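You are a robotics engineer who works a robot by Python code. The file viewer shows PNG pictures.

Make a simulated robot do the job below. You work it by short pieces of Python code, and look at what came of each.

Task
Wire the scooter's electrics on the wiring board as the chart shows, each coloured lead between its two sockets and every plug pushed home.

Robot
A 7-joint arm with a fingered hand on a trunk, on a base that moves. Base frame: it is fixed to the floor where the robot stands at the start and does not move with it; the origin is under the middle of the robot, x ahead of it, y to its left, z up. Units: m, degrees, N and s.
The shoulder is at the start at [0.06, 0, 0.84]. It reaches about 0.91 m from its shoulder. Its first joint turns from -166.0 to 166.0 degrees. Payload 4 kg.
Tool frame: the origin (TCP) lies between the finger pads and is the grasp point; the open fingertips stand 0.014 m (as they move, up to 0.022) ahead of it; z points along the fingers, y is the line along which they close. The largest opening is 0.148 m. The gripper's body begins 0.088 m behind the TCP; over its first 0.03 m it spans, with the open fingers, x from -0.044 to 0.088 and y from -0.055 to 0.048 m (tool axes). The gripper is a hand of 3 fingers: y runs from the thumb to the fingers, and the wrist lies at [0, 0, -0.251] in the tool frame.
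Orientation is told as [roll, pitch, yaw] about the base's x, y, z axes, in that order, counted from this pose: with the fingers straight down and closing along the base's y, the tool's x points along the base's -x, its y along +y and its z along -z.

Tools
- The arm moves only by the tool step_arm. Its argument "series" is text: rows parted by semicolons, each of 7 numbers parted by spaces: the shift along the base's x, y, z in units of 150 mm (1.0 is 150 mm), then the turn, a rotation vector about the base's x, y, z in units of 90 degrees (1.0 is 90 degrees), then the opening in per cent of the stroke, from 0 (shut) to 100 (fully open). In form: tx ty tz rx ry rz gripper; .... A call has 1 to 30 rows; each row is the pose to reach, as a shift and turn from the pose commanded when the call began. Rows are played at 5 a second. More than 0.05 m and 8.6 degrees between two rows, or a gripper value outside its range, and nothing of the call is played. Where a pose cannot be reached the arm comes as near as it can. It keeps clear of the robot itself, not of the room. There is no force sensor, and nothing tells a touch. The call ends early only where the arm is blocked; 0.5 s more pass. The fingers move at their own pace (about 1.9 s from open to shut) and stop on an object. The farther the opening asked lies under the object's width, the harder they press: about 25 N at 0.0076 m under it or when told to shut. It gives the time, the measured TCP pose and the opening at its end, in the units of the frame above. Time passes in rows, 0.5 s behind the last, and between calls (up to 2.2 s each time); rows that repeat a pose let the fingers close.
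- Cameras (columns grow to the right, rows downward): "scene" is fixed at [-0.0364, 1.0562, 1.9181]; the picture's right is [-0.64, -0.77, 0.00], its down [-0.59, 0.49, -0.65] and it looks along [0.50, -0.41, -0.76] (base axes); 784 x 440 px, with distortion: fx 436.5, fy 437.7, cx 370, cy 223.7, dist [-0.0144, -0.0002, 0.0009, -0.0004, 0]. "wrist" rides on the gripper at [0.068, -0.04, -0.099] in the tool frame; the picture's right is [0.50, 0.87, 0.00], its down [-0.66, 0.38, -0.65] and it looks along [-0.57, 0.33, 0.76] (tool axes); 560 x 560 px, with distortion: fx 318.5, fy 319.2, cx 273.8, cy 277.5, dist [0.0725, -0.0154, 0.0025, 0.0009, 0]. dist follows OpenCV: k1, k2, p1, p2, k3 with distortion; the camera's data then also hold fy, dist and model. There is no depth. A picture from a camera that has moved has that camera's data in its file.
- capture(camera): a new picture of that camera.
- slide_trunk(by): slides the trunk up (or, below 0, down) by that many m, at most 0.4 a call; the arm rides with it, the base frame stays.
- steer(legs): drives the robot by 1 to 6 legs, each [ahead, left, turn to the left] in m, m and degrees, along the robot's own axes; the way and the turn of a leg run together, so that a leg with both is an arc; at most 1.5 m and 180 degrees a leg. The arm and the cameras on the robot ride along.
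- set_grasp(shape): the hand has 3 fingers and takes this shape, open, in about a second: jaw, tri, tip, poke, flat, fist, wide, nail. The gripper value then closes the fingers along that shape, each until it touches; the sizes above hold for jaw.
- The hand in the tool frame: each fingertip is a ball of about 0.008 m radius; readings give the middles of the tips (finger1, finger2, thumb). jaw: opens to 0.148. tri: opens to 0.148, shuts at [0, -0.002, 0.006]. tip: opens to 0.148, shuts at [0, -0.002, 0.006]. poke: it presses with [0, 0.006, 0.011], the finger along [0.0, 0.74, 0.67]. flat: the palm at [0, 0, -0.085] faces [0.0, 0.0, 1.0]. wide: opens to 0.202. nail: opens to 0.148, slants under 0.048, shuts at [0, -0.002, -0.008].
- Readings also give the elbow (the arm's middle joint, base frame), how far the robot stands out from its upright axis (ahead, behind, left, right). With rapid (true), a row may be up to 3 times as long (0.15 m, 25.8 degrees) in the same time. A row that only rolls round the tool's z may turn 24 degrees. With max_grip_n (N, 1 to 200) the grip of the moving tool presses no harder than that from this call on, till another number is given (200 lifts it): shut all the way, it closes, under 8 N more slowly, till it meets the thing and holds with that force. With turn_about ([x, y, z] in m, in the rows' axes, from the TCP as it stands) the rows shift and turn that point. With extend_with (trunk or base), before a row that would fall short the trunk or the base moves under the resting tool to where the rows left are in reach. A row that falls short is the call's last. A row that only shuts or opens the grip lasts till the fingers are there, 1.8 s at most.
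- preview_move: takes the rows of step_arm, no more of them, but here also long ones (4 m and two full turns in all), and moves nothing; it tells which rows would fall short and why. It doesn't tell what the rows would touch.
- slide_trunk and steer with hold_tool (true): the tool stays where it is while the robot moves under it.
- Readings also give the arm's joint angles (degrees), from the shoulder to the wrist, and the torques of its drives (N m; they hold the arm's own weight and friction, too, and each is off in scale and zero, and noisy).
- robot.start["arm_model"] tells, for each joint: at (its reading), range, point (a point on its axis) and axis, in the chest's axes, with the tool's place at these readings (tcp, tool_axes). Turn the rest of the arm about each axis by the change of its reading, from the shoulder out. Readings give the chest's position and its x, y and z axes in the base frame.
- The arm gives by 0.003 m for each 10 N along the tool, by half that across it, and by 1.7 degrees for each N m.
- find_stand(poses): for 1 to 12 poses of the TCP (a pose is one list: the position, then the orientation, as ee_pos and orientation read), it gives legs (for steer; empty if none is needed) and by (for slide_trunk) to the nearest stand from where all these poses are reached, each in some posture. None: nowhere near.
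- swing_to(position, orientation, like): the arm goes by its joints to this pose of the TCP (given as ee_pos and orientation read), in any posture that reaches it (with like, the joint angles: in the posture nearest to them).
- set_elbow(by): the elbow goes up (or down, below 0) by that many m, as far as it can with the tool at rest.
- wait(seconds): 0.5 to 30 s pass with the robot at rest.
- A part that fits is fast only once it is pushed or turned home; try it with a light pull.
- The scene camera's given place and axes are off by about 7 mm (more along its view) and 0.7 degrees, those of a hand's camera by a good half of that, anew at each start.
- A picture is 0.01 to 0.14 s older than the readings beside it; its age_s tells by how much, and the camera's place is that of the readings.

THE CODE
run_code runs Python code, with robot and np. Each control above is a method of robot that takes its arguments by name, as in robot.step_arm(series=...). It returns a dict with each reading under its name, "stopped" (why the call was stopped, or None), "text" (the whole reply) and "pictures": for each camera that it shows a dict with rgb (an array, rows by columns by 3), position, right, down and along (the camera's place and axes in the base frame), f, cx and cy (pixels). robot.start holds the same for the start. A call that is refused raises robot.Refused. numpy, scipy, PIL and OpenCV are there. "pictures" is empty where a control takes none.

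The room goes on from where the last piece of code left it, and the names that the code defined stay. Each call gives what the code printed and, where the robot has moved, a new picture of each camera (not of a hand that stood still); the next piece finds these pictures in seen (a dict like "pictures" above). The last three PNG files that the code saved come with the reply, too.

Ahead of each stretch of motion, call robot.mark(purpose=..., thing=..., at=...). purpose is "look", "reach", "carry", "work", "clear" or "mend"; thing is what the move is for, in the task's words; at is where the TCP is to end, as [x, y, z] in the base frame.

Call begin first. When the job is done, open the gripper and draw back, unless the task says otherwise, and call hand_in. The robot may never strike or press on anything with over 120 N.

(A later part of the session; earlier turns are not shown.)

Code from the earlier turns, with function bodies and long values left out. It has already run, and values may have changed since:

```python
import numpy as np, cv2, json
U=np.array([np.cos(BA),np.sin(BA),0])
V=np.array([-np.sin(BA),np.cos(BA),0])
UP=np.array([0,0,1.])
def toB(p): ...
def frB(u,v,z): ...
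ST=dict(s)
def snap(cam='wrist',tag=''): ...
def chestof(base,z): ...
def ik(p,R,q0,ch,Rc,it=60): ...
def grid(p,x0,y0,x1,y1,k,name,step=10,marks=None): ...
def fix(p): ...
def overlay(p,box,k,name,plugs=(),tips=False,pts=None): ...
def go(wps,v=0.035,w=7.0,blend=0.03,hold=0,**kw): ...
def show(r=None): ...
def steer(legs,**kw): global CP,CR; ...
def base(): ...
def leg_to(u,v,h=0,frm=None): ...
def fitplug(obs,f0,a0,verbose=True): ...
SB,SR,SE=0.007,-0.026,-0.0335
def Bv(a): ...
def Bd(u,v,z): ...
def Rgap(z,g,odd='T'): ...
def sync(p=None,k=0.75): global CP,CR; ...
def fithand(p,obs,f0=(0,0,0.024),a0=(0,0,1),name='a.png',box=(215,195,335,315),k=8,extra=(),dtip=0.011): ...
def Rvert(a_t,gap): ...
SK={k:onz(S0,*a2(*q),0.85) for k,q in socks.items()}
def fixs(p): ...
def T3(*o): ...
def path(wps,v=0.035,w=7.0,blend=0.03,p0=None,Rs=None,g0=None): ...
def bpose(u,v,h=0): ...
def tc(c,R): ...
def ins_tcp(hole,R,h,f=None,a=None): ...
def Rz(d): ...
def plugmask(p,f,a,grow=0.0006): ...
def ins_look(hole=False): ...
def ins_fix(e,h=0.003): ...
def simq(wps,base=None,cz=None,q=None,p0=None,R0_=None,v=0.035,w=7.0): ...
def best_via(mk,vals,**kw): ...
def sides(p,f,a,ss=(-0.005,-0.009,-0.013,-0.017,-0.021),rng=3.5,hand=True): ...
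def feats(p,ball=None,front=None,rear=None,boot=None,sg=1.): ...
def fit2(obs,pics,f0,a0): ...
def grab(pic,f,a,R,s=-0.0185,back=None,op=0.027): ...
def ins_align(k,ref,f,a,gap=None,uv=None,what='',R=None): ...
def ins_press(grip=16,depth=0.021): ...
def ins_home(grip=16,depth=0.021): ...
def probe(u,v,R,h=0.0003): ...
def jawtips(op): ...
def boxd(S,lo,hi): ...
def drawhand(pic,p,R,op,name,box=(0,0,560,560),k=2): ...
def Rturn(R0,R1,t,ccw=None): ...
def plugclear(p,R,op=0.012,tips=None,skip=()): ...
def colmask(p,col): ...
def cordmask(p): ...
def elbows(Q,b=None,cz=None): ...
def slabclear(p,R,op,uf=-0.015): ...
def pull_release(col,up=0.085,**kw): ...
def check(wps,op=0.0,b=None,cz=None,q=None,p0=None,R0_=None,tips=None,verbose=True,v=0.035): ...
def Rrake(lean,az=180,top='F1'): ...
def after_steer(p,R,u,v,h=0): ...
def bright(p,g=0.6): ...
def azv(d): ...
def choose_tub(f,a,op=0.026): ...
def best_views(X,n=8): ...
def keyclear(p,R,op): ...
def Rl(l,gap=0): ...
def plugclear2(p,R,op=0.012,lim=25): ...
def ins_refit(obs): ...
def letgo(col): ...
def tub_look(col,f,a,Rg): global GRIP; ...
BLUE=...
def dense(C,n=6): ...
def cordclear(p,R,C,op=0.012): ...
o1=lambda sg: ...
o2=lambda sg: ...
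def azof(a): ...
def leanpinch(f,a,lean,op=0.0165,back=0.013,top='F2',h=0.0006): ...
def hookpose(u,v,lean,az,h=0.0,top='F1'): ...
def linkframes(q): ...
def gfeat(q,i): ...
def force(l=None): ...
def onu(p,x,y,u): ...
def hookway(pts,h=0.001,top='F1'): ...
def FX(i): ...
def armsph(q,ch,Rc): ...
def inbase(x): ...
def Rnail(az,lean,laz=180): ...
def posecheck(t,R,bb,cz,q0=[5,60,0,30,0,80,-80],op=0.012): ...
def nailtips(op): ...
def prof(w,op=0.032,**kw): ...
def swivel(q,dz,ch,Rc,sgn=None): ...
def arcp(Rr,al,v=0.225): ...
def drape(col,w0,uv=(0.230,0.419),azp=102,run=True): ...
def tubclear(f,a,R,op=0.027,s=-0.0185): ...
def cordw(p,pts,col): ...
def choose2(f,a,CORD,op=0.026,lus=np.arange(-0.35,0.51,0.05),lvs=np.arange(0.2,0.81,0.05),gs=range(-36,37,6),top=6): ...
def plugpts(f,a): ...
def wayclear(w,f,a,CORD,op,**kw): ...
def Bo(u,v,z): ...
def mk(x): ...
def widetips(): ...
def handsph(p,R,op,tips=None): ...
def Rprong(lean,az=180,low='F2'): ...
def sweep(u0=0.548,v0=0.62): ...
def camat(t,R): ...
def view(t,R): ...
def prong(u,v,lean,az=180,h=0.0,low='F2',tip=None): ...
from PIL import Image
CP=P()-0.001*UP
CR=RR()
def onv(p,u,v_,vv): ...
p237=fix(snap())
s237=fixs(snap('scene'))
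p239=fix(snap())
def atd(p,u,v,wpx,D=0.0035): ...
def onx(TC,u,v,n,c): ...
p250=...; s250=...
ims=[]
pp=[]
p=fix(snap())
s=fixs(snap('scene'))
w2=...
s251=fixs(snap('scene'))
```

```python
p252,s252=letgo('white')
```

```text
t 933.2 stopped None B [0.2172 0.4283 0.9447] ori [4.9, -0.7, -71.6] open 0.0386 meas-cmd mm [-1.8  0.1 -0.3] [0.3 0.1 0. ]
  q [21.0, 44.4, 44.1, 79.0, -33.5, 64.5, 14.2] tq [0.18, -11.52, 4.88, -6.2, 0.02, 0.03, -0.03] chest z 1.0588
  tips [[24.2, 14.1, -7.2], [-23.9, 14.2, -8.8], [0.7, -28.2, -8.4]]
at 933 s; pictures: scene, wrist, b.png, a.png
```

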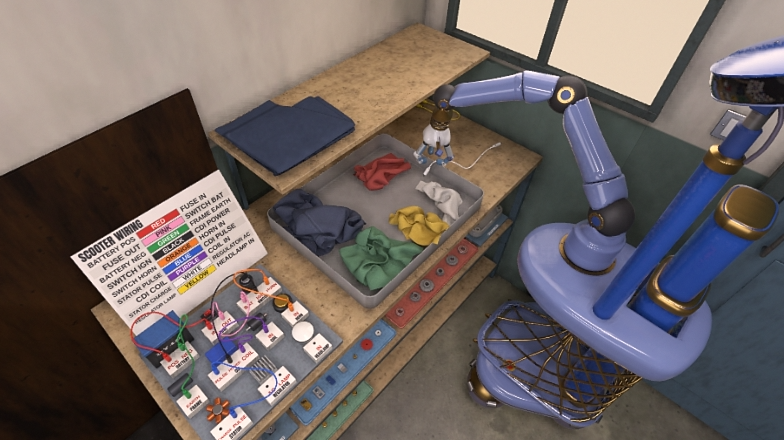

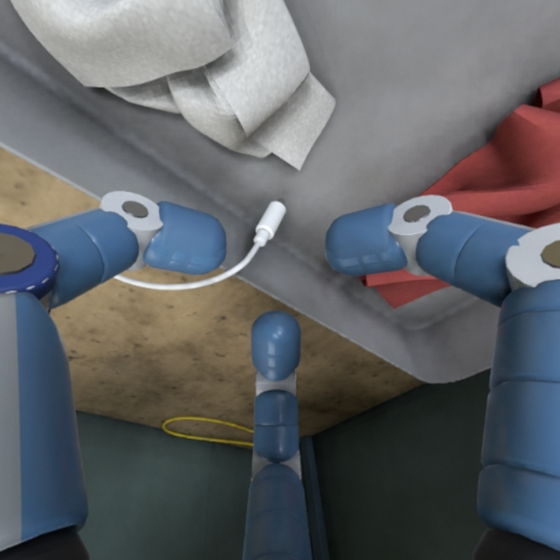

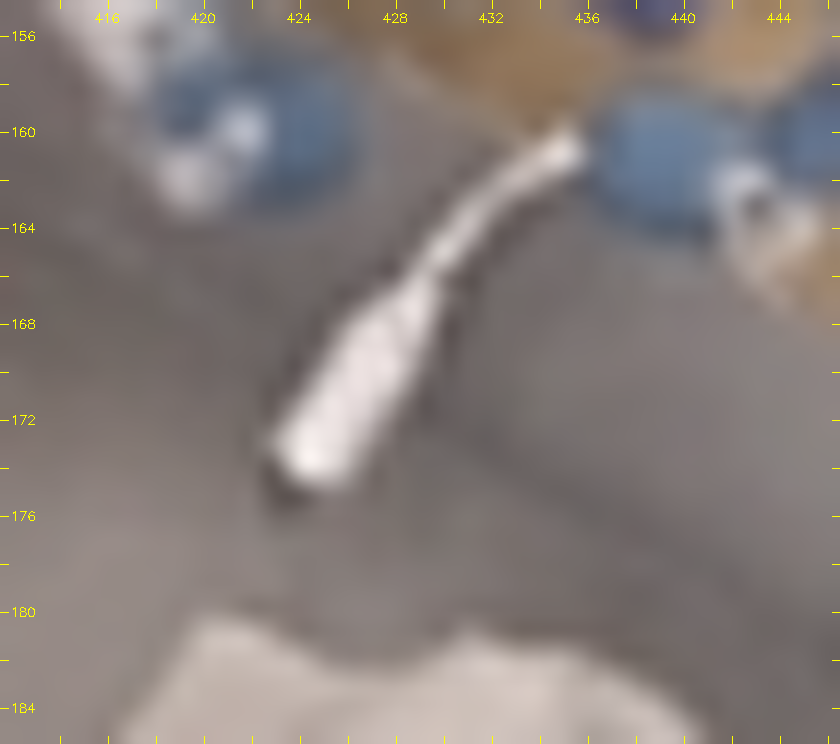

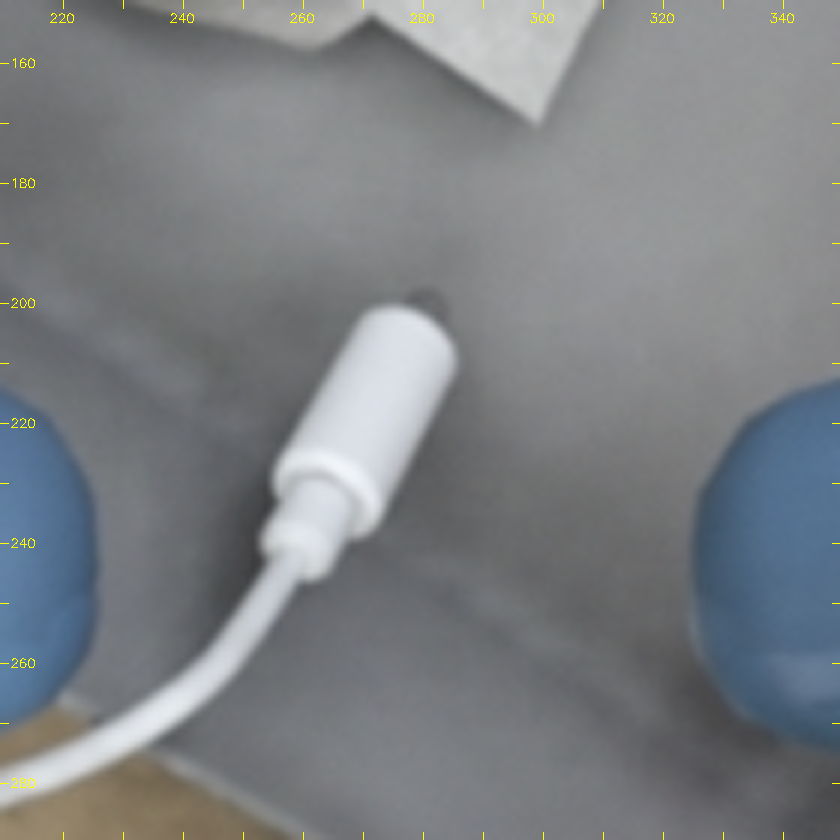

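```python
ob252=feats(p252,ball=(280.2,201.5),front=(277.2,207.5),rear=(264.3,232),boot=(259.4,240.8))
os252=feats(s252,ball=(423.5,174.8),front=(424.6,173.4),rear=(427.6,168.9),boot=(428.7,167.2),sg=0.7)
f,a=fit2(ob252+os252,[p252],frB(0.245,0.405,0.83),Bd(0.1,0.5,-0.85))
print('ball',toB(f+0.007*a),'boot',toB(f-0.0335*a))
overlay(bright(p252,0.8),(220,180,310,290),8,'a.png',plugs=[(f,a)])
print(toB(onv(p252,231,270,0.372)).round(4),toB(onv(s252,434.5,161,0.372)).round(4))
Rg=choose_tub(f,a)
```

```text
widths [17.8 18.1 18.4 18.7 18.7]
res [ 0.2 -0.  -0.1  0.  -0.4  0.3  0.3 -0.7  0.1  0.4 -0.1  0.3  0.5 -1.   0.4 -0.8  0.   0.1 -0.1  0.  -0.2 -0.1 -0.4 -0.  -0.2 -0.1] sd mm [1.1 0.9 2.1] deg [1.5 1.3]
front [0.2489 0.4062 0.8423] axis [ 0.2091  0.3558 -0.9108] grasp pt [0.2449 0.3994 0.8596]
ball [0.2504 0.4087 0.836 ] boot [0.2419 0.3942 0.8728]
[0.2368 0.372  0.8849] [0.2366 0.372  0.8883]
lu,lv,gap,rim,shelf,cord,theta [ 0.3  0.3 -3.   3.9 73.   8.9 37.1]
at 933 s; pictures: a.png
```

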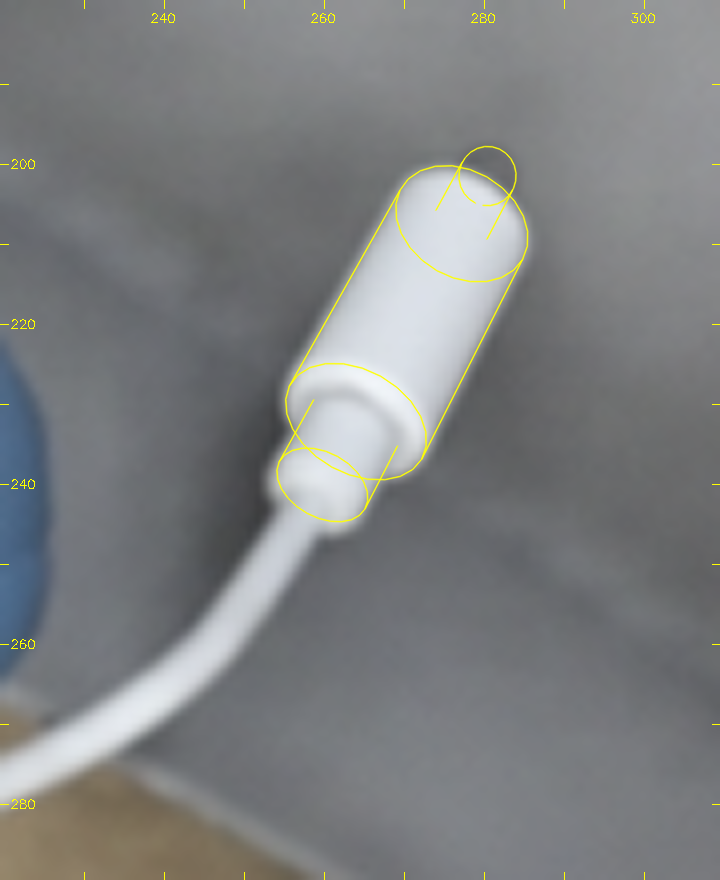

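```python
Rg=Rgap(Bd(0.27,-0.29,-1),Rz(-2)@-V);print(tubclear(f,a,Rg))
p253=tub_look('white',f,a,Rg)
```

```text
[ 3.4 66.2  9.9 36.5]
rows 19 ik err 0.0002 q end [ -4.  44.   9.  86. -36.  44. 129.] travel 228 max|q| [ 21.  45.  44.  87.  36.  65. 129.] min q4 78.0 
  clear mm {'shelf': (39, 0, 3), 'tubR': (3, 18, 1), 'bench': (25, 18, 2)}
t 938.3 stopped None B [0.2323 0.4156 0.9095] ori [15.1, 15.8, -175.5] open 0.0331 meas-cmd mm [ 0.7  0.5 -1.3] [ 0.  -0.2  0.1]
  q [-4.7, 38.4, 10.6, 87.7, -34.7, 47.8, 128.0] tq [0.28, -12.06, 1.1, -6.38, -0.19, -0.15, -0.02] chest z 1.0585
  tips [[21.2, 12.5, 6.5], [-21.3, 11.8, 6.0], [-0.2, -25.2, 6.2]]
at 938 s; pictures: scene, wrist, a.png
```

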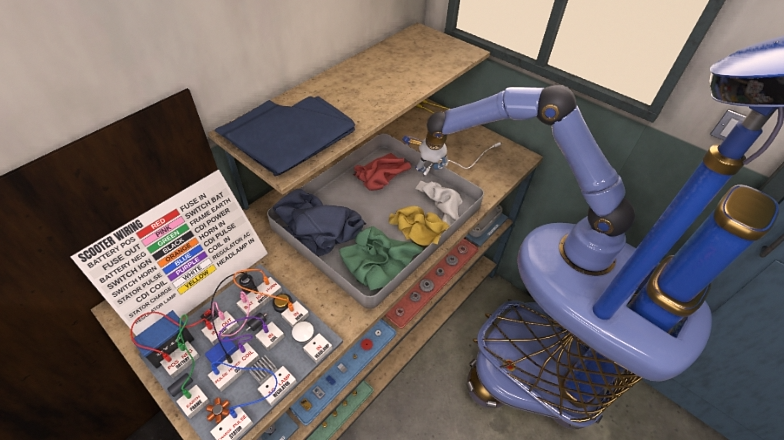

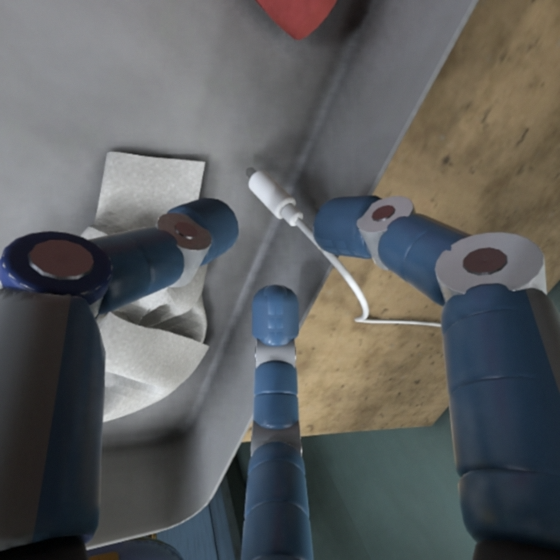

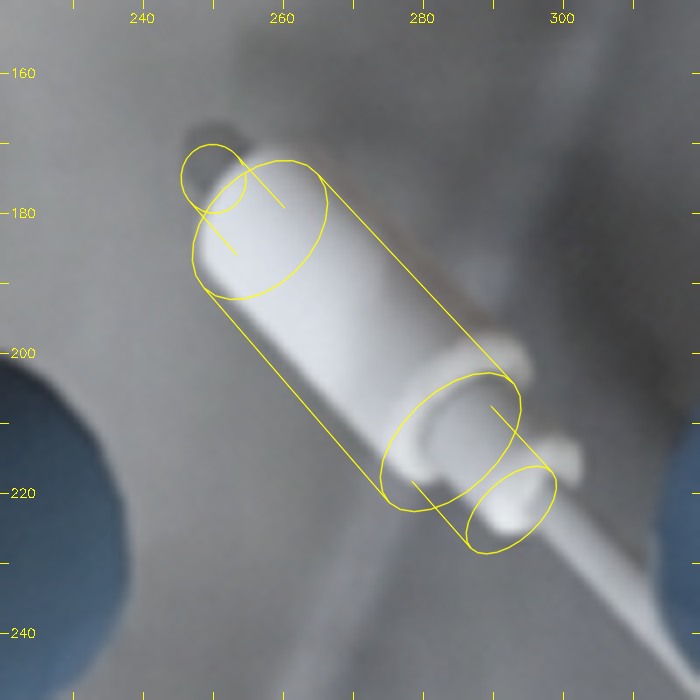

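```python
ob253=feats(p253,ball=(250.3,172),front=(257.6,179.5),rear=(285.2,208),boot=(295.6,218.7))
f,a=fit2(ob253+feats(p252,ball=(280.2,201.5),front=(277.2,207.5),rear=(264.3,232),boot=(259.4,240.8),sg=2.0)+feats(s252,ball=(423.5,174.8),front=(424.6,173.4),rear=(427.6,168.9),boot=(428.7,167.2),sg=1.2),[p253],f,a)
overlay(bright(p253,0.8),(220,150,380,330),5,'a.png',plugs=[(f,a)])
rimx=toB(onv(p253,333,261,0.372));print(rimx)
CORD=np.array([toB(f-0.0335*a),(toB(f-0.0335*a)+np.r_[rimx[0],0.372,0.889])/2+[0,0.002,0.003],(rimx[0],0.372,0.889),(rimx[0]-0.008,0.35,0.89)])
cg=tc(f-0.0185*a,Rg);print(tubclear(f,a,Rg))
for back in (0.02*UP+0.009*V-0.004*U,0.02*UP+0.007*V-0.006*U): print(wayclear([(cg+back,Rg,None),(cg,Rg,None)],f,a,CORD,0.027))
```

```text
widths [20.7 21.  21.  21.3 21.6]
res [-0.8  1.2 -0.8  0.7 -0.4  1.6 -1.9 -0.  -1.  -1.3 -1.  -0.9 -1.9 -1.  -1.7 -1.5  0.2  1.   0.1  0.8  0.6  0.1  0.6  0.2  3.  -0.8  3.  -0.7  3.3 -0.9  3.2
 -1.   2.9 -0.7] sd mm [0.2 0.5 0.9] deg [0.8 1.4]
front [0.249  0.4041 0.8364] axis [ 0.2008  0.4082 -0.8905] grasp pt [0.2451 0.3964 0.8533]
[0.2329 0.372  0.8868]
[-0.4 68.7  9.6 39.8]
[-0.4  7.3  1.6]
[-0.4  6.4  1.6]
at 938 s; pictures: a.png
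```

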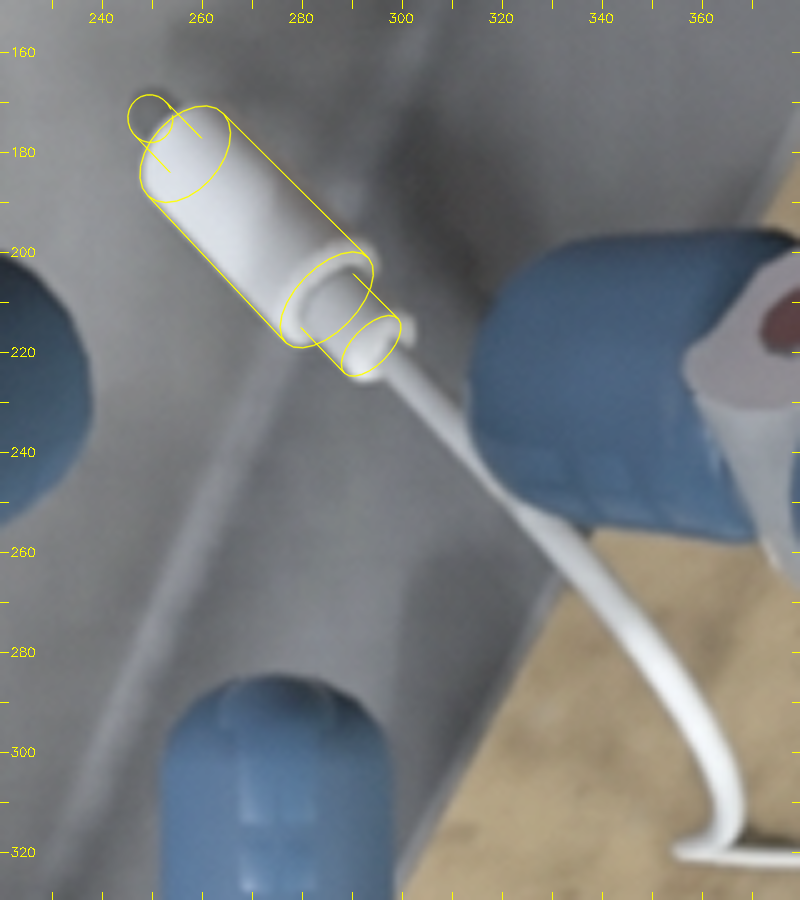

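```python
grid(bright(p253,1.0),240,160,310,230,13,'b.png',step=5)
ob=ob253+[(p253,'w',SR,25.3,0.7)]+feats(p252,ball=(280.2,201.5),front=(277.2,207.5),rear=(264.3,232),boot=(259.4,240.8),sg=2.0)+[(p252,'w',-0.013,18.4,0.4)]+feats(s252,ball=(423.5,174.8),front=(424.6,173.4),rear=(427.6,168.9),boot=(428.7,167.2),sg=1.2)
f,a=fitplug(ob,f,a);print(toB(f),Bv(a),toB(f-0.0185*a))
overlay(p253,(240,160,310,230),13,'a.png',plugs=[(f,a)])
print(tubclear(f,a,Rg))
```

```text
res [ 0.   0.1 -0.2 -0.1  0.7  0.9 -0.8 -0.6 -1.3  0.4 -0.1  0.2  0.1 -0.   0.5  0.3  0.1 -1.1 -0.1  0.4 -0.2  0.3  0.1 -0.5  0.1 -0.5] sd mm [0.3 0.6 1. ] deg [0.9 1.3]
[0.2502 0.4055 0.8403] [ 0.195   0.3861 -0.9016] [0.2466 0.3984 0.857 ]
[ 2.  65.6  9.6 38.5]
at 938 s; pictures: b.png, a.png
```

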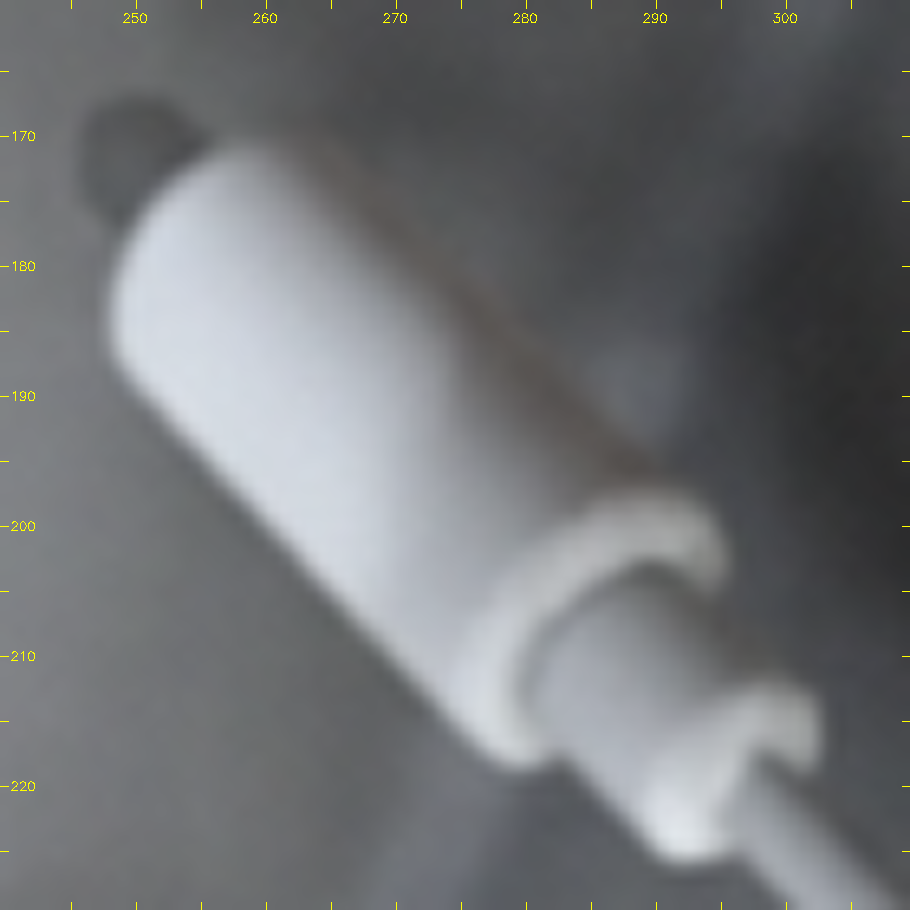

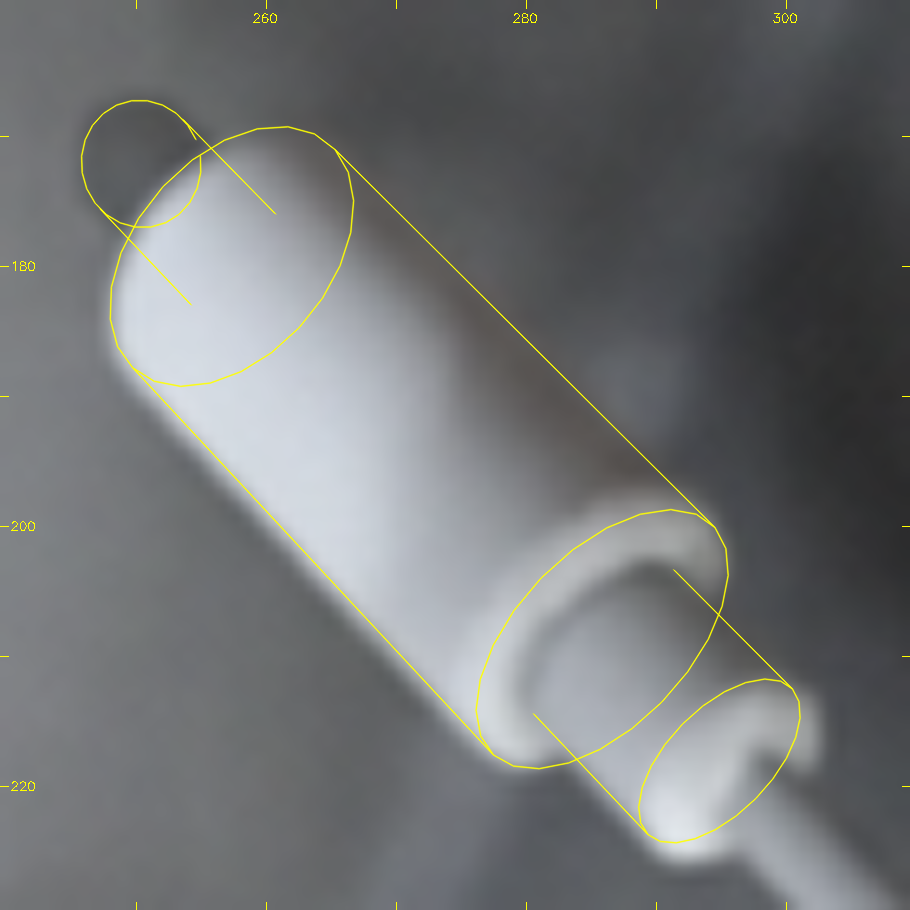

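```python
p254=grab(p253,f+0.001*V,a,Rg,back=0.02*UP+0.009*V-0.004*U,op=0.027)
p255=fix(snap());overlay(p255,(215,195,335,315),7,'a.png',tips=True)
```

```text
centre error (tool mm) [ 1.5 -1.3  2.1]
t 940.8 stopped None B [0.2446 0.3996 0.8608] ori [15.1, 15.8, -175.4] open 0.0128 meas-cmd mm [-0.6 -1.8 -0.8] [ 0.  -0.3  0.3]
  q [-4.7, 44.1, 8.3, 86.4, -36.1, 42.9, 128.7] tq [0.22, -12.75, 0.8, -5.86, -0.14, -0.22, 0.0] chest z 1.0585
  tips [[11.3, 6.0, 5.1], [-10.3, 5.3, 5.5], [0.2, -13.5, 5.4]]
at 941 s; pictures: scene, wrist, b.png, a.png
```

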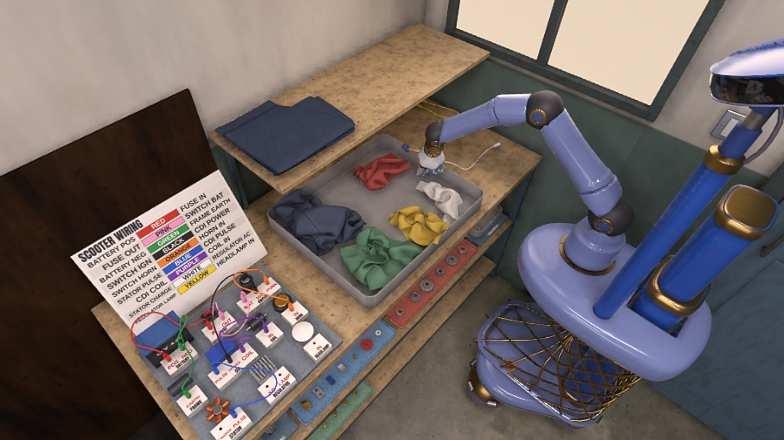

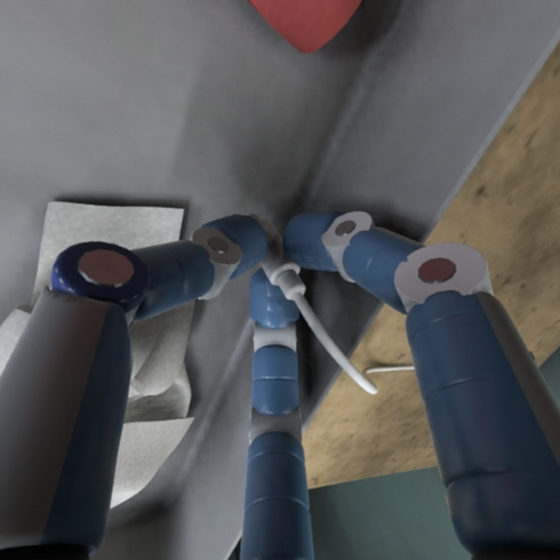

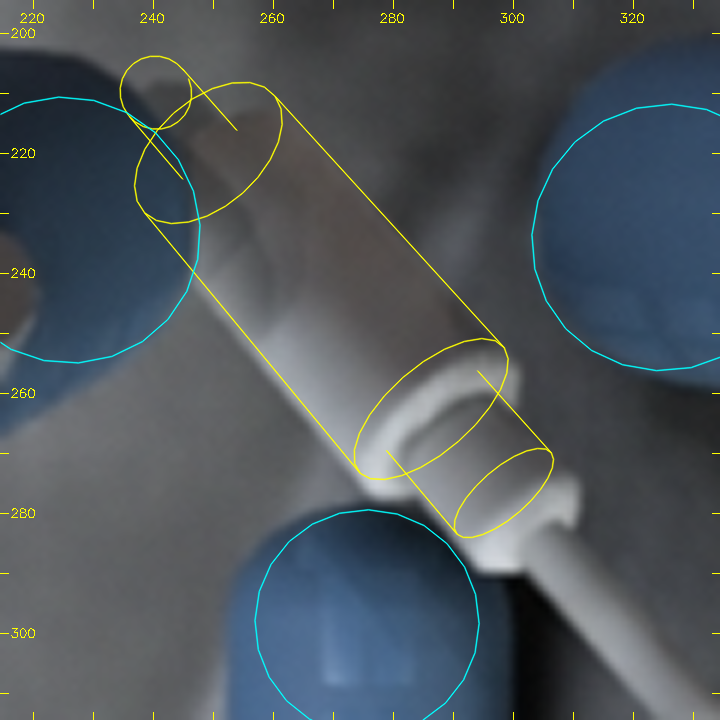

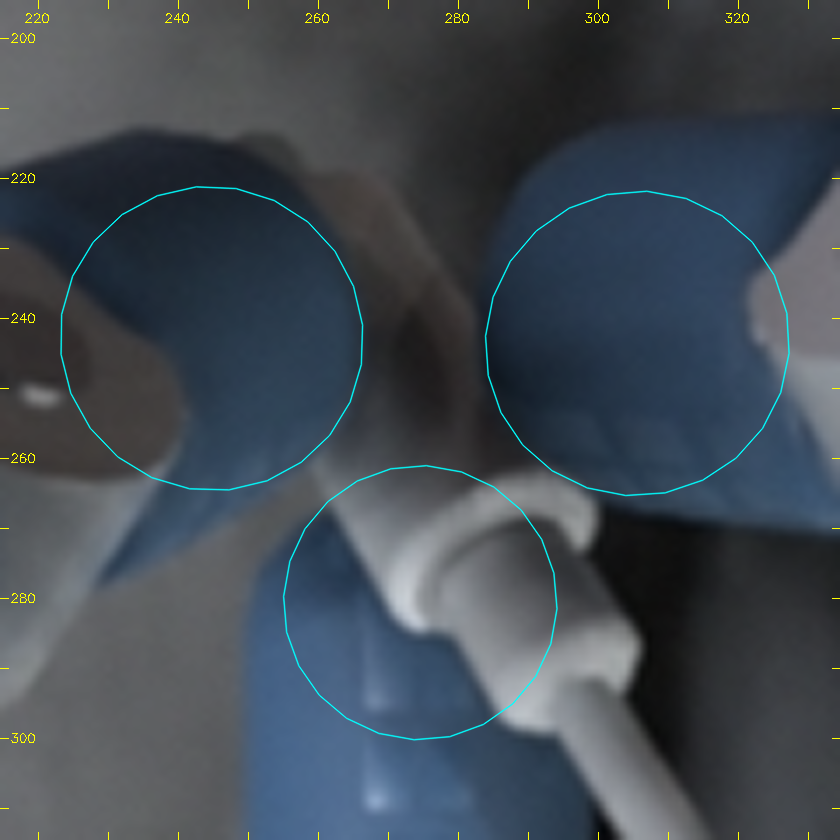

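```python
print('red disc',T3((p239,185,229),(s237,366,344)))
print('blue part',T3((p237,260,89),(s237,330,380)),T3((p239,257,101),(s237,330,380)))
print('plate',T3((p237,235,134),(s237,342,367)),'brass',T3((p237,208,172),(s237,354.3,356)))
print('green tray bolts',T3((p237,153,54),(s237,354,392)),T3((p237,165,19),(s237,344,402)))
grid(bright(s252,0.8),230,320,420,440,6,'b.png',step=10)
Image.fromarray(bright(p237,0.7)['rgb']).resize((1120,1120),Image.LANCZOS).save('a.png')
```

```text
red disc (array([0.0879, 0.8914, 0.4365]), 7.8)
blue part (array([0.0687, 1.0737, 0.4693]), 0.1) (array([0.0677, 1.0747, 0.4722]), 0.5)
plate (array([0.0723, 1.016 , 0.4683]), 1.6) brass (array([0.0715, 0.9561, 0.4631]), 0.3)
green tray bolts (array([0.0763, 0.9665, 0.1195]), 0.7) (array([0.0777, 1.0221, 0.1111]), 2.6)
at 941 s; pictures: b.png, a.png
```

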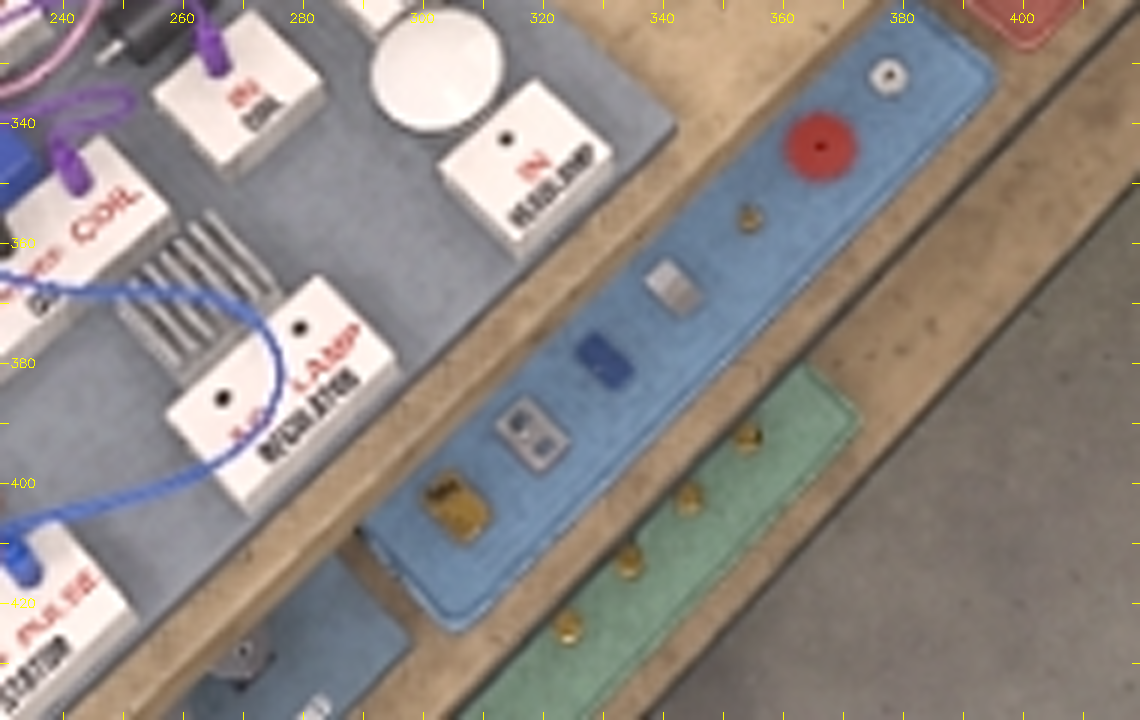

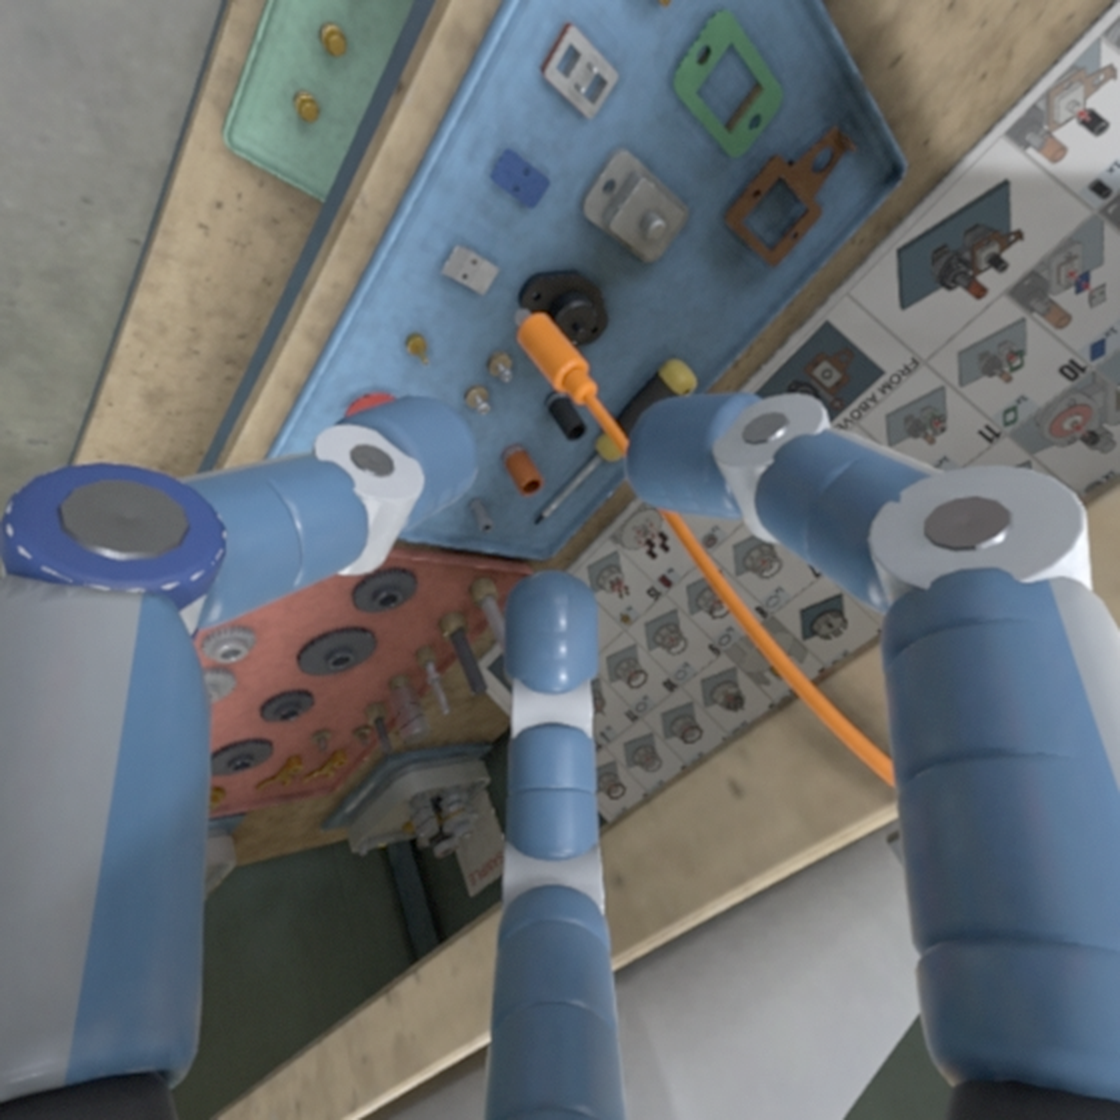

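```python
sync(p255);Rt=Rgap(Bd(.2,-.3,-1),-V)
w=[(CP+0.05*UP+0.008*V-0.012*U,None,None),(frB(0.205,0.375,0.955),Rturn(CR,Rt,0.3),None),(frB(0.18,0.30,1.03),Rturn(CR,Rt,0.6),None),(frB(0.155,0.20,1.15),Rt,None),(frB(0.125,0.17,1.245),Rt,None),(frB(-0.0,0.27,1.27),Rt,None)]
Q,e,m=check(w,0.011)
if e<0.002 and m['shelf'][0]>0.015:
    robot.mark(purpose='carry',thing='white lead to REGULATOR AC socket',at=list(map(float,SK['REG_AC']+0.03*UP)))
    go(w,v=0.032,blend=0.025);show()
    p256=fix(snap());overlay(p256,(215,195,335,315),7,'a.png',tips=True)
print(np.round(BLUE,3))
```

```text
rows 21 ik err 0.0001 q end [ 24.  -8.  14.  84. -12.  89.  80.] travel 281 max|q| [ 25.  44.  14.  92.  36.  89. 129.] min q4 62.0 
  clear mm {'shelf': (30, 6, 3), 'tubR': (7, 0, 1), 'bench': (34, 0, 2)}
t 946.1 stopped None B [-0.0005  0.2713  1.2698] ori [16.5, 11.5, -173.8] open 0.0118 meas-cmd mm [-0.6  1.3 -0.2] [-0.1 -0.2 -0.2]
  q [20.3, -8.3, 11.3, 85.1, -12.7, 89.1, 81.0] tq [0.52, -3.91, -0.22, -7.21, -0.07, -0.26, -0.03] chest z 1.0586
  tips [[9.6, 5.3, 5.0], [-11.3, 4.4, 5.0], [-0.2, -10.9, 4.3]]
[[0.16  1.34  0.893]
 [0.155 1.333 0.908]
 [0.14  1.315 0.912]
 [0.122 1.291 0.905]
 [0.108 1.282 0.909]
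 [0.09  1.26  0.909]
 [0.074 1.252 0.925]
 [0.061 1.251 0.94 ]
 [0.045 1.248 0.947]
 [0.033 1.25  0.95 ]
 [0.012 1.28  0.953]
 [0.008 1.316 0.953]
 [0.015 1.335 0.947]
 [0.033 1.36  0.92 ]
 [0.042 1.369 0.893]]
at 946 s; pictures: scene, wrist, a.png
```

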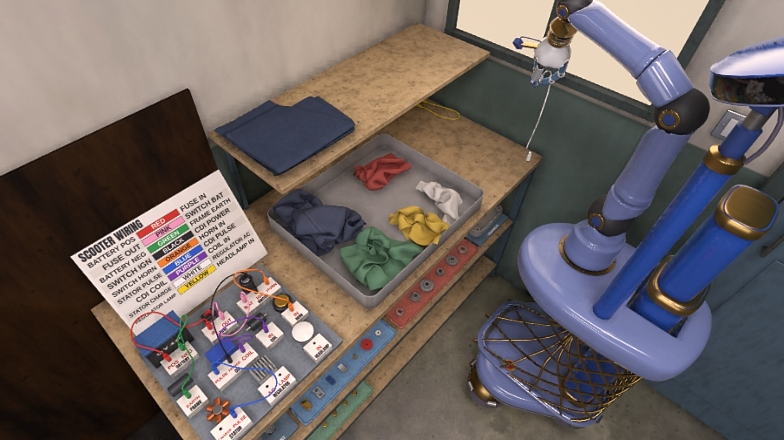

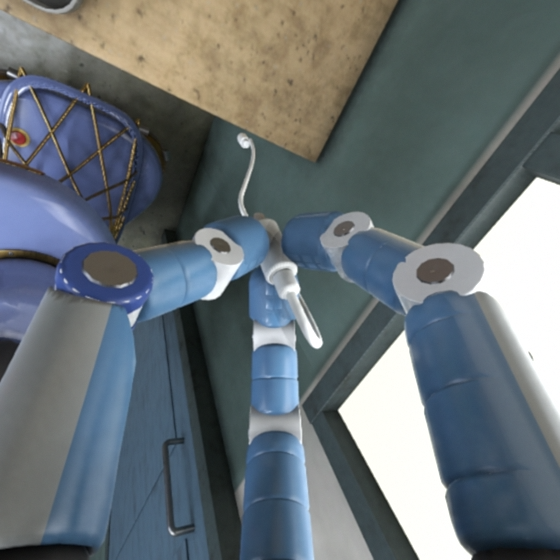

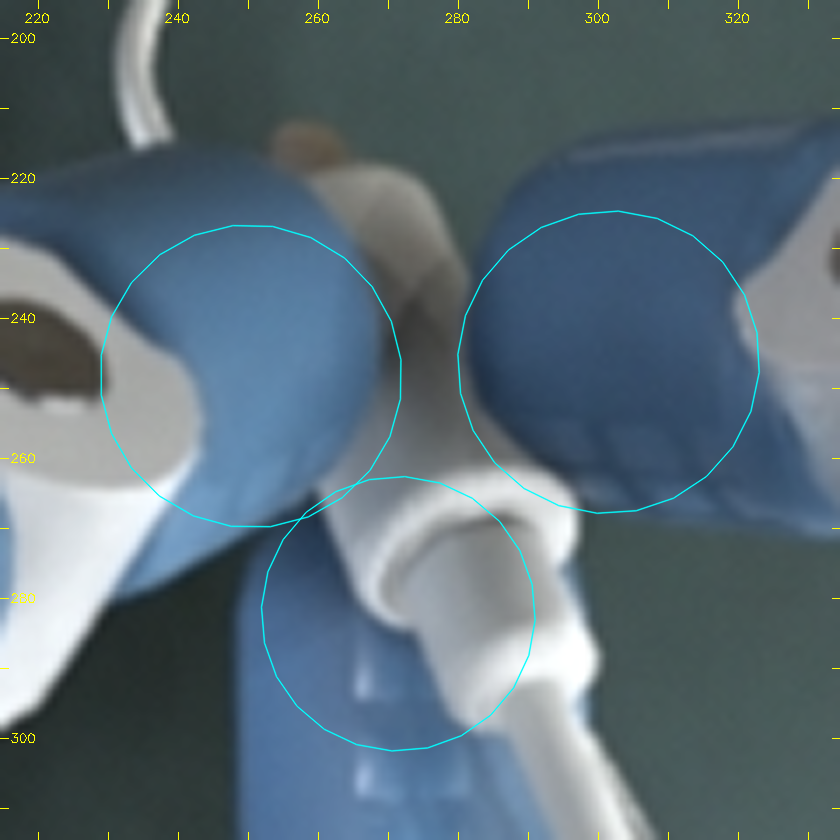

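```python
fh,ah=fithand(p256,[(SB,258.8,217.8,1),(0.,264.5,229,2),(SR,281.7,273,1),(SE,289.7,291.3,1),('w',SR,32,1.5)],(0,0,0.024),(0,-0.4,0.9),dtip=0.012)
k='REG_AC'
for gap in (-190,-175,-160,-145,-130):
    R=Rvert(ah,gap);t=ins_tcp(SK[k],R,-0.0095,fh,ah);o=[]
    for b in [(-0.52,1.17),(-0.5,1.12)]:
        ch,Rc=chestof(bpose(*b),1.059);q,e,pts=ik(t,R,[0,40,0,80,0,50,100],ch,Rc,it=100);o.append((q.round(0).tolist(),round(float(e),4)))
    print(gap,'wrist',toB(t-0.251*R[:,2]).round(3),'cam',toB(t+R@np.array([0.068,-0.04,-0.1])).round(3),plugclear2(t,R,0.028),cordclear(t,R,BLUE),o)
for b in [(-0.52,1.17),(-0.5,1.12)]:
    ch,Rc=chestof(bpose(*b),1.059)
    for z in (0.625,0.70,0.83):
        R=Rl(26);t=frB(-0.03 if z<0.65 else -0.075,1.26,z);q,e,pts=ik(t,R,[0,50,0,130,0,-30,0],ch,Rc,it=100);print(b,z,q.round(0),round(e,4))
    R=Rvert(ah,30);t=ins_tcp(SK['ST_CHARGE'],R,-0.0095,fh,ah);q,e,pts=ik(t,R,[0,40,0,80,0,50,0],ch,Rc,it=100);print('  st',q.round(0),round(e,4),plugclear2(t,R,0.026))
```

```text
res [ 0.1 -0.1 -0.6 -0.3  0.9  1.5 -0.6 -1.2  0.1 -0.   0.  -0.  -0.9] sd mm [0.4 0.4 0.6] deg [1.1 0.8]
f [-0.3 -5.8 22.6] a [ 0.018 -0.349  0.937] theta 20.5 tips along [-20.2 -20.2 -15.3] dist [11.1 11.2 11.1]
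-190 wrist [0.129 1.251 1.118] cam [0.102 1.19  0.961] {} (-8, 2, [0.093, 1.264, 0.909]) [([-35.0, 66.0, -59.0, 65.0, 52.0, 96.0, 172.0], 0.0003), ([-44.0, 70.0, -69.0, 69.0, 62.0, 100.0, 172.0], 0.0011)]
-175 wrist [0.131 1.275 1.118] cam [0.121 1.209 0.961] {} (-12, 2, [0.102, 1.275, 0.909]) [([-24.0, 57.0, -29.0, 62.0, 25.0, 87.0, 172.0], 0.0002), ([-35.0, 58.0, -39.0, 65.0, 34.0, 88.0, 172.0], 0.0002)]
-160 wrist [0.128 1.298 1.118] cam [0.135 1.232 0.961] {} (-2, 0, [0.053, 1.249, 0.944]) [([-19.0, 55.0, -14.0, 62.0, 9.0, 85.0, 167.0], 0.0), ([-24.0, 54.0, -13.0, 64.0, 10.0, 84.0, 172.0], 0.0001)]
-145 wrist [0.118 1.32  1.118] cam [0.142 1.257 0.961] {} (-4, 0, [0.061, 1.251, 0.94]) [([-21.0, 54.0, -13.0, 63.0, 3.0, 83.0, 156.0], 0.0), ([-26.0, 53.0, -12.0, 65.0, 4.0, 82.0, 161.0], 0.0)]
-130 wrist [0.103 1.338 1.118] cam [0.143 1.284 0.961] {} (-7, 0, [0.068, 1.252, 0.932]) [([-23.0, 52.0, -11.0, 67.0, -2.0, 79.0, 145.0], 0.0), ([-28.0, 51.0, -10.0, 68.0, -1.0, 79.0, 150.0], 0.0001)]
(-0.52, 1.17) 0.625 [-15.  64.   1. 120.  15. -30.   0.] 0.0
(-0.52, 1.17) 0.7 [-17.  49.   1. 135.  17. -31.   1.] 0.0
(-0.52, 1.17) 0.83 [-29.  23. -11. 141.  25.  -9.  -6.] 0.0
  st [-20.  33.   7. 103.  -7.  24.   1.] 0.0 {'ST_PULSE': (12, 10)}
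(-0.5, 1.12) 0.625 [-23.  64.   2. 120.  24. -30.   0.] 0.0
(-0.5, 1.12) 0.7 [-26.  49.   2. 135.  27. -31.   1.] 0.0
(-0.5, 1.12) 0.83 [-46.  24. -18. 141.  41.  -8. -12.] 0.0001
  st [-28.  33.   4. 102.  -9.  25.  10.] 0.0 {'ST_PULSE': (12, 10)}
at 946 s; pictures: a.png
```

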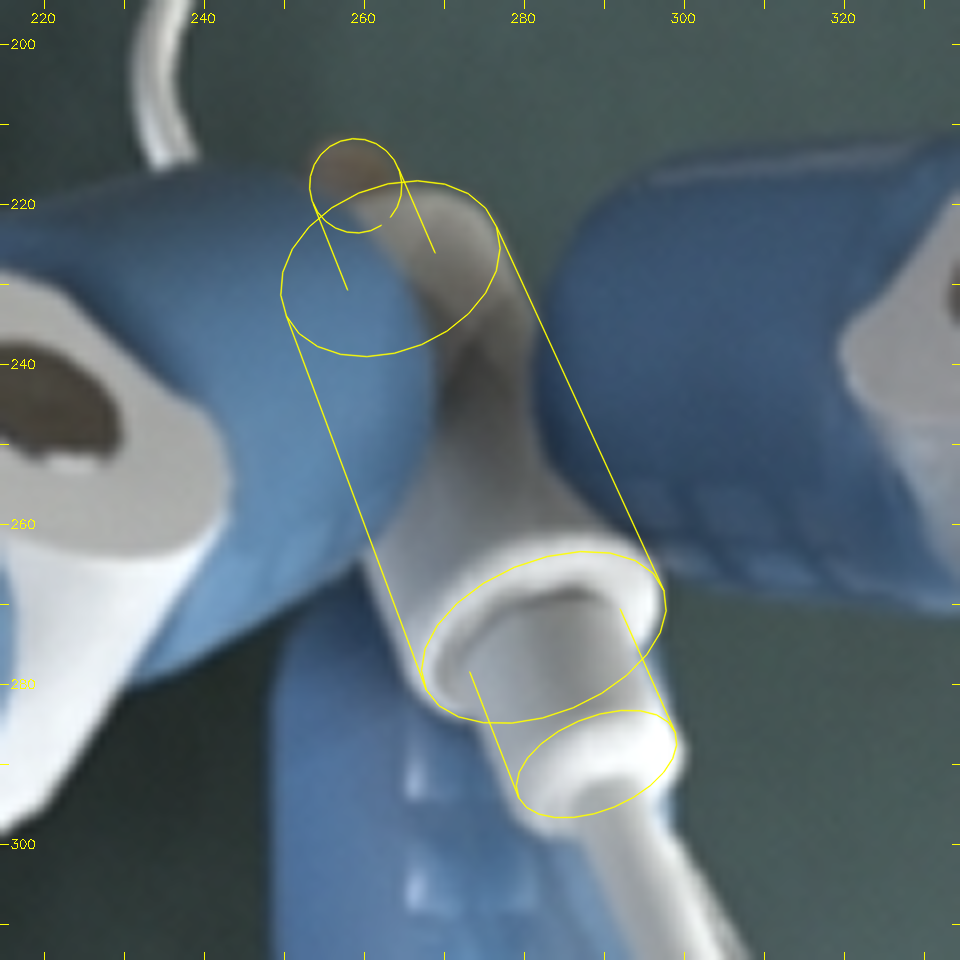

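```python
steer([leg_to(-0.52,1.185)]);show();print(base())
s257=fixs(snap('scene'))
Ri=Rvert(ah,-148);ph=ins_tcp(SK[k],Ri,0.022,fh,ah)
w=[(frB(-0.10,1.19,1.15),Rturn(CR,Ri,0.3),None),(frB(-0.075,1.24,1.02),Rturn(CR,Ri,0.65),None),(frB(-0.055,1.262,0.93),Ri,None),(frB(-0.01,1.27,0.914),Ri,None),(ph,Ri,None)]
Q,e,m=check(w,0.011,v=0.03);print(Q[::3].round(0),toB(ph))
print([cordclear(p,R,BLUE)[0] for p,R,g in path(w,v=0.03,blend=0.015)])
```

```text
t 954.6 stopped None B [-0.1221  1.0862  1.27  ] ori [16.3, 11.4, -172.8] open 0.0117 meas-cmd mm [ 1.   2.  -0.4] [ 0.1 -0.1 -0.2]
  q [20.3, -8.2, 11.3, 85.0, -12.7, 89.2, 80.9] tq [0.36, -3.96, -0.04, -6.98, -0.19, -0.39, 0.02] chest z 1.0589
  tips [[10.2, 5.3, 4.2], [-9.9, 5.0, 5.9], [-0.2, -10.9, 4.3]]
[-0.5242  1.1872  0.3   ]
rows 19 ik err 0.0002 q end [ -3.  53.  18.  61. -18.  89. 169.] travel 289 max|q| [ 20.  53.  26. 100.  18.  89. 172.] min q4 61.0 
  clear mm {}
[[ 20.  -8.  11.  85. -13.  89.  81.]
 [ 18.  -7.  16.  91. -14.  87.  95.]
 [ 15.  -2.  23.  97. -14.  84. 116.]
 [ 11.   8.  26. 100. -16.  80. 138.]
 [  6.  21.  25.  99. -17.  76. 157.]
 [  1.  37.  20.  88. -16.  77. 172.]
 [ -3.  51.  18.  65. -18.  87. 170.]] [0.0434 1.2732 0.9145]
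[361, 341, 314, 287, 260, 233, 205, 177, 150, 124, 98, 70, 39, 10, -11, 10, -2, -14, -11]
at 955 s; pictures: scene, wrist
```

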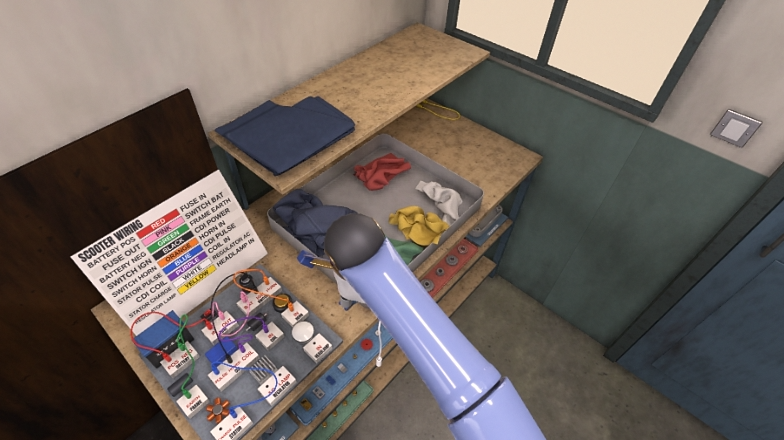

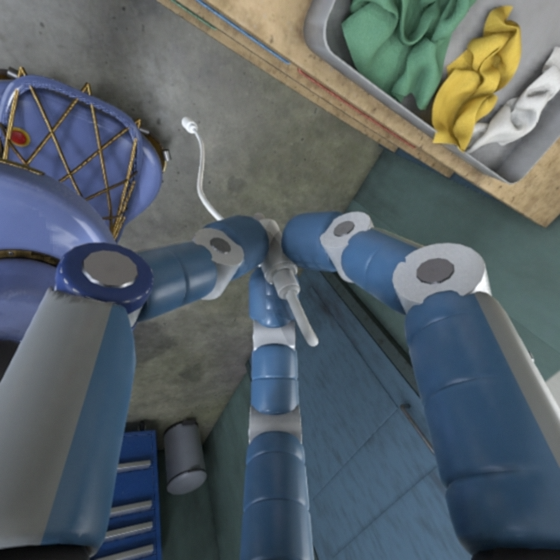

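```python
Ri=Rvert(ah,-138);ph=ins_tcp(SK[k],Ri,0.022,fh,ah)
w=[(frB(-0.105,1.18,1.15),Rturn(CR,Ri,0.3),None),(frB(-0.085,1.235,1.02),Rturn(CR,Ri,0.65),None),(frB(-0.07,1.255,0.925),Ri,None),(frB(-0.02,1.265,0.914),Ri,None),(ph,Ri,None)]
Q,e,m=check(w,0.011,v=0.028)
go(w,v=0.028,blend=0.015,hold=2);show();print(force())
p258=fix(snap());overlay(p258,(205,155,345,315),6,'a.png',plugs=[(p258['P']+p258['R']@fh,p258['R']@ah)],pts=[SK[k]])
```

```text
rows 21 ik err 0.0001 q end [ -3.  52.  20.  64. -23.  87. 162.] travel 292 max|q| [ 20.  52.  27. 103.  23.  89. 166.] min q4 64.0 
  clear mm {}
t 960.2 stopped None B [0.0449 1.2756 0.9129] ori [20.3, -0.9, 137.8] open 0.0117 meas-cmd mm [ 1.4  2.2 -1.6] [ 0.  -0.2 -0.2]
  q [-4.4, 51.5, 17.5, 63.5, -20.8, 86.5, 161.5] tq [0.6, -13.79, 2.11, -5.98, -0.12, 0.4, 0.02] chest z 1.0588
  tips [[10.2, 5.3, 4.2], [-9.9, 5.0, 5.9], [-0.2, -10.9, 4.3]]
(array([-0.2,  0.2, -0.3]), array([ 0.21, -0.23,  0.24,  0.19, -0.08, -0.02,  0.03]))
at 960 s; pictures: scene, wrist, a.png
```

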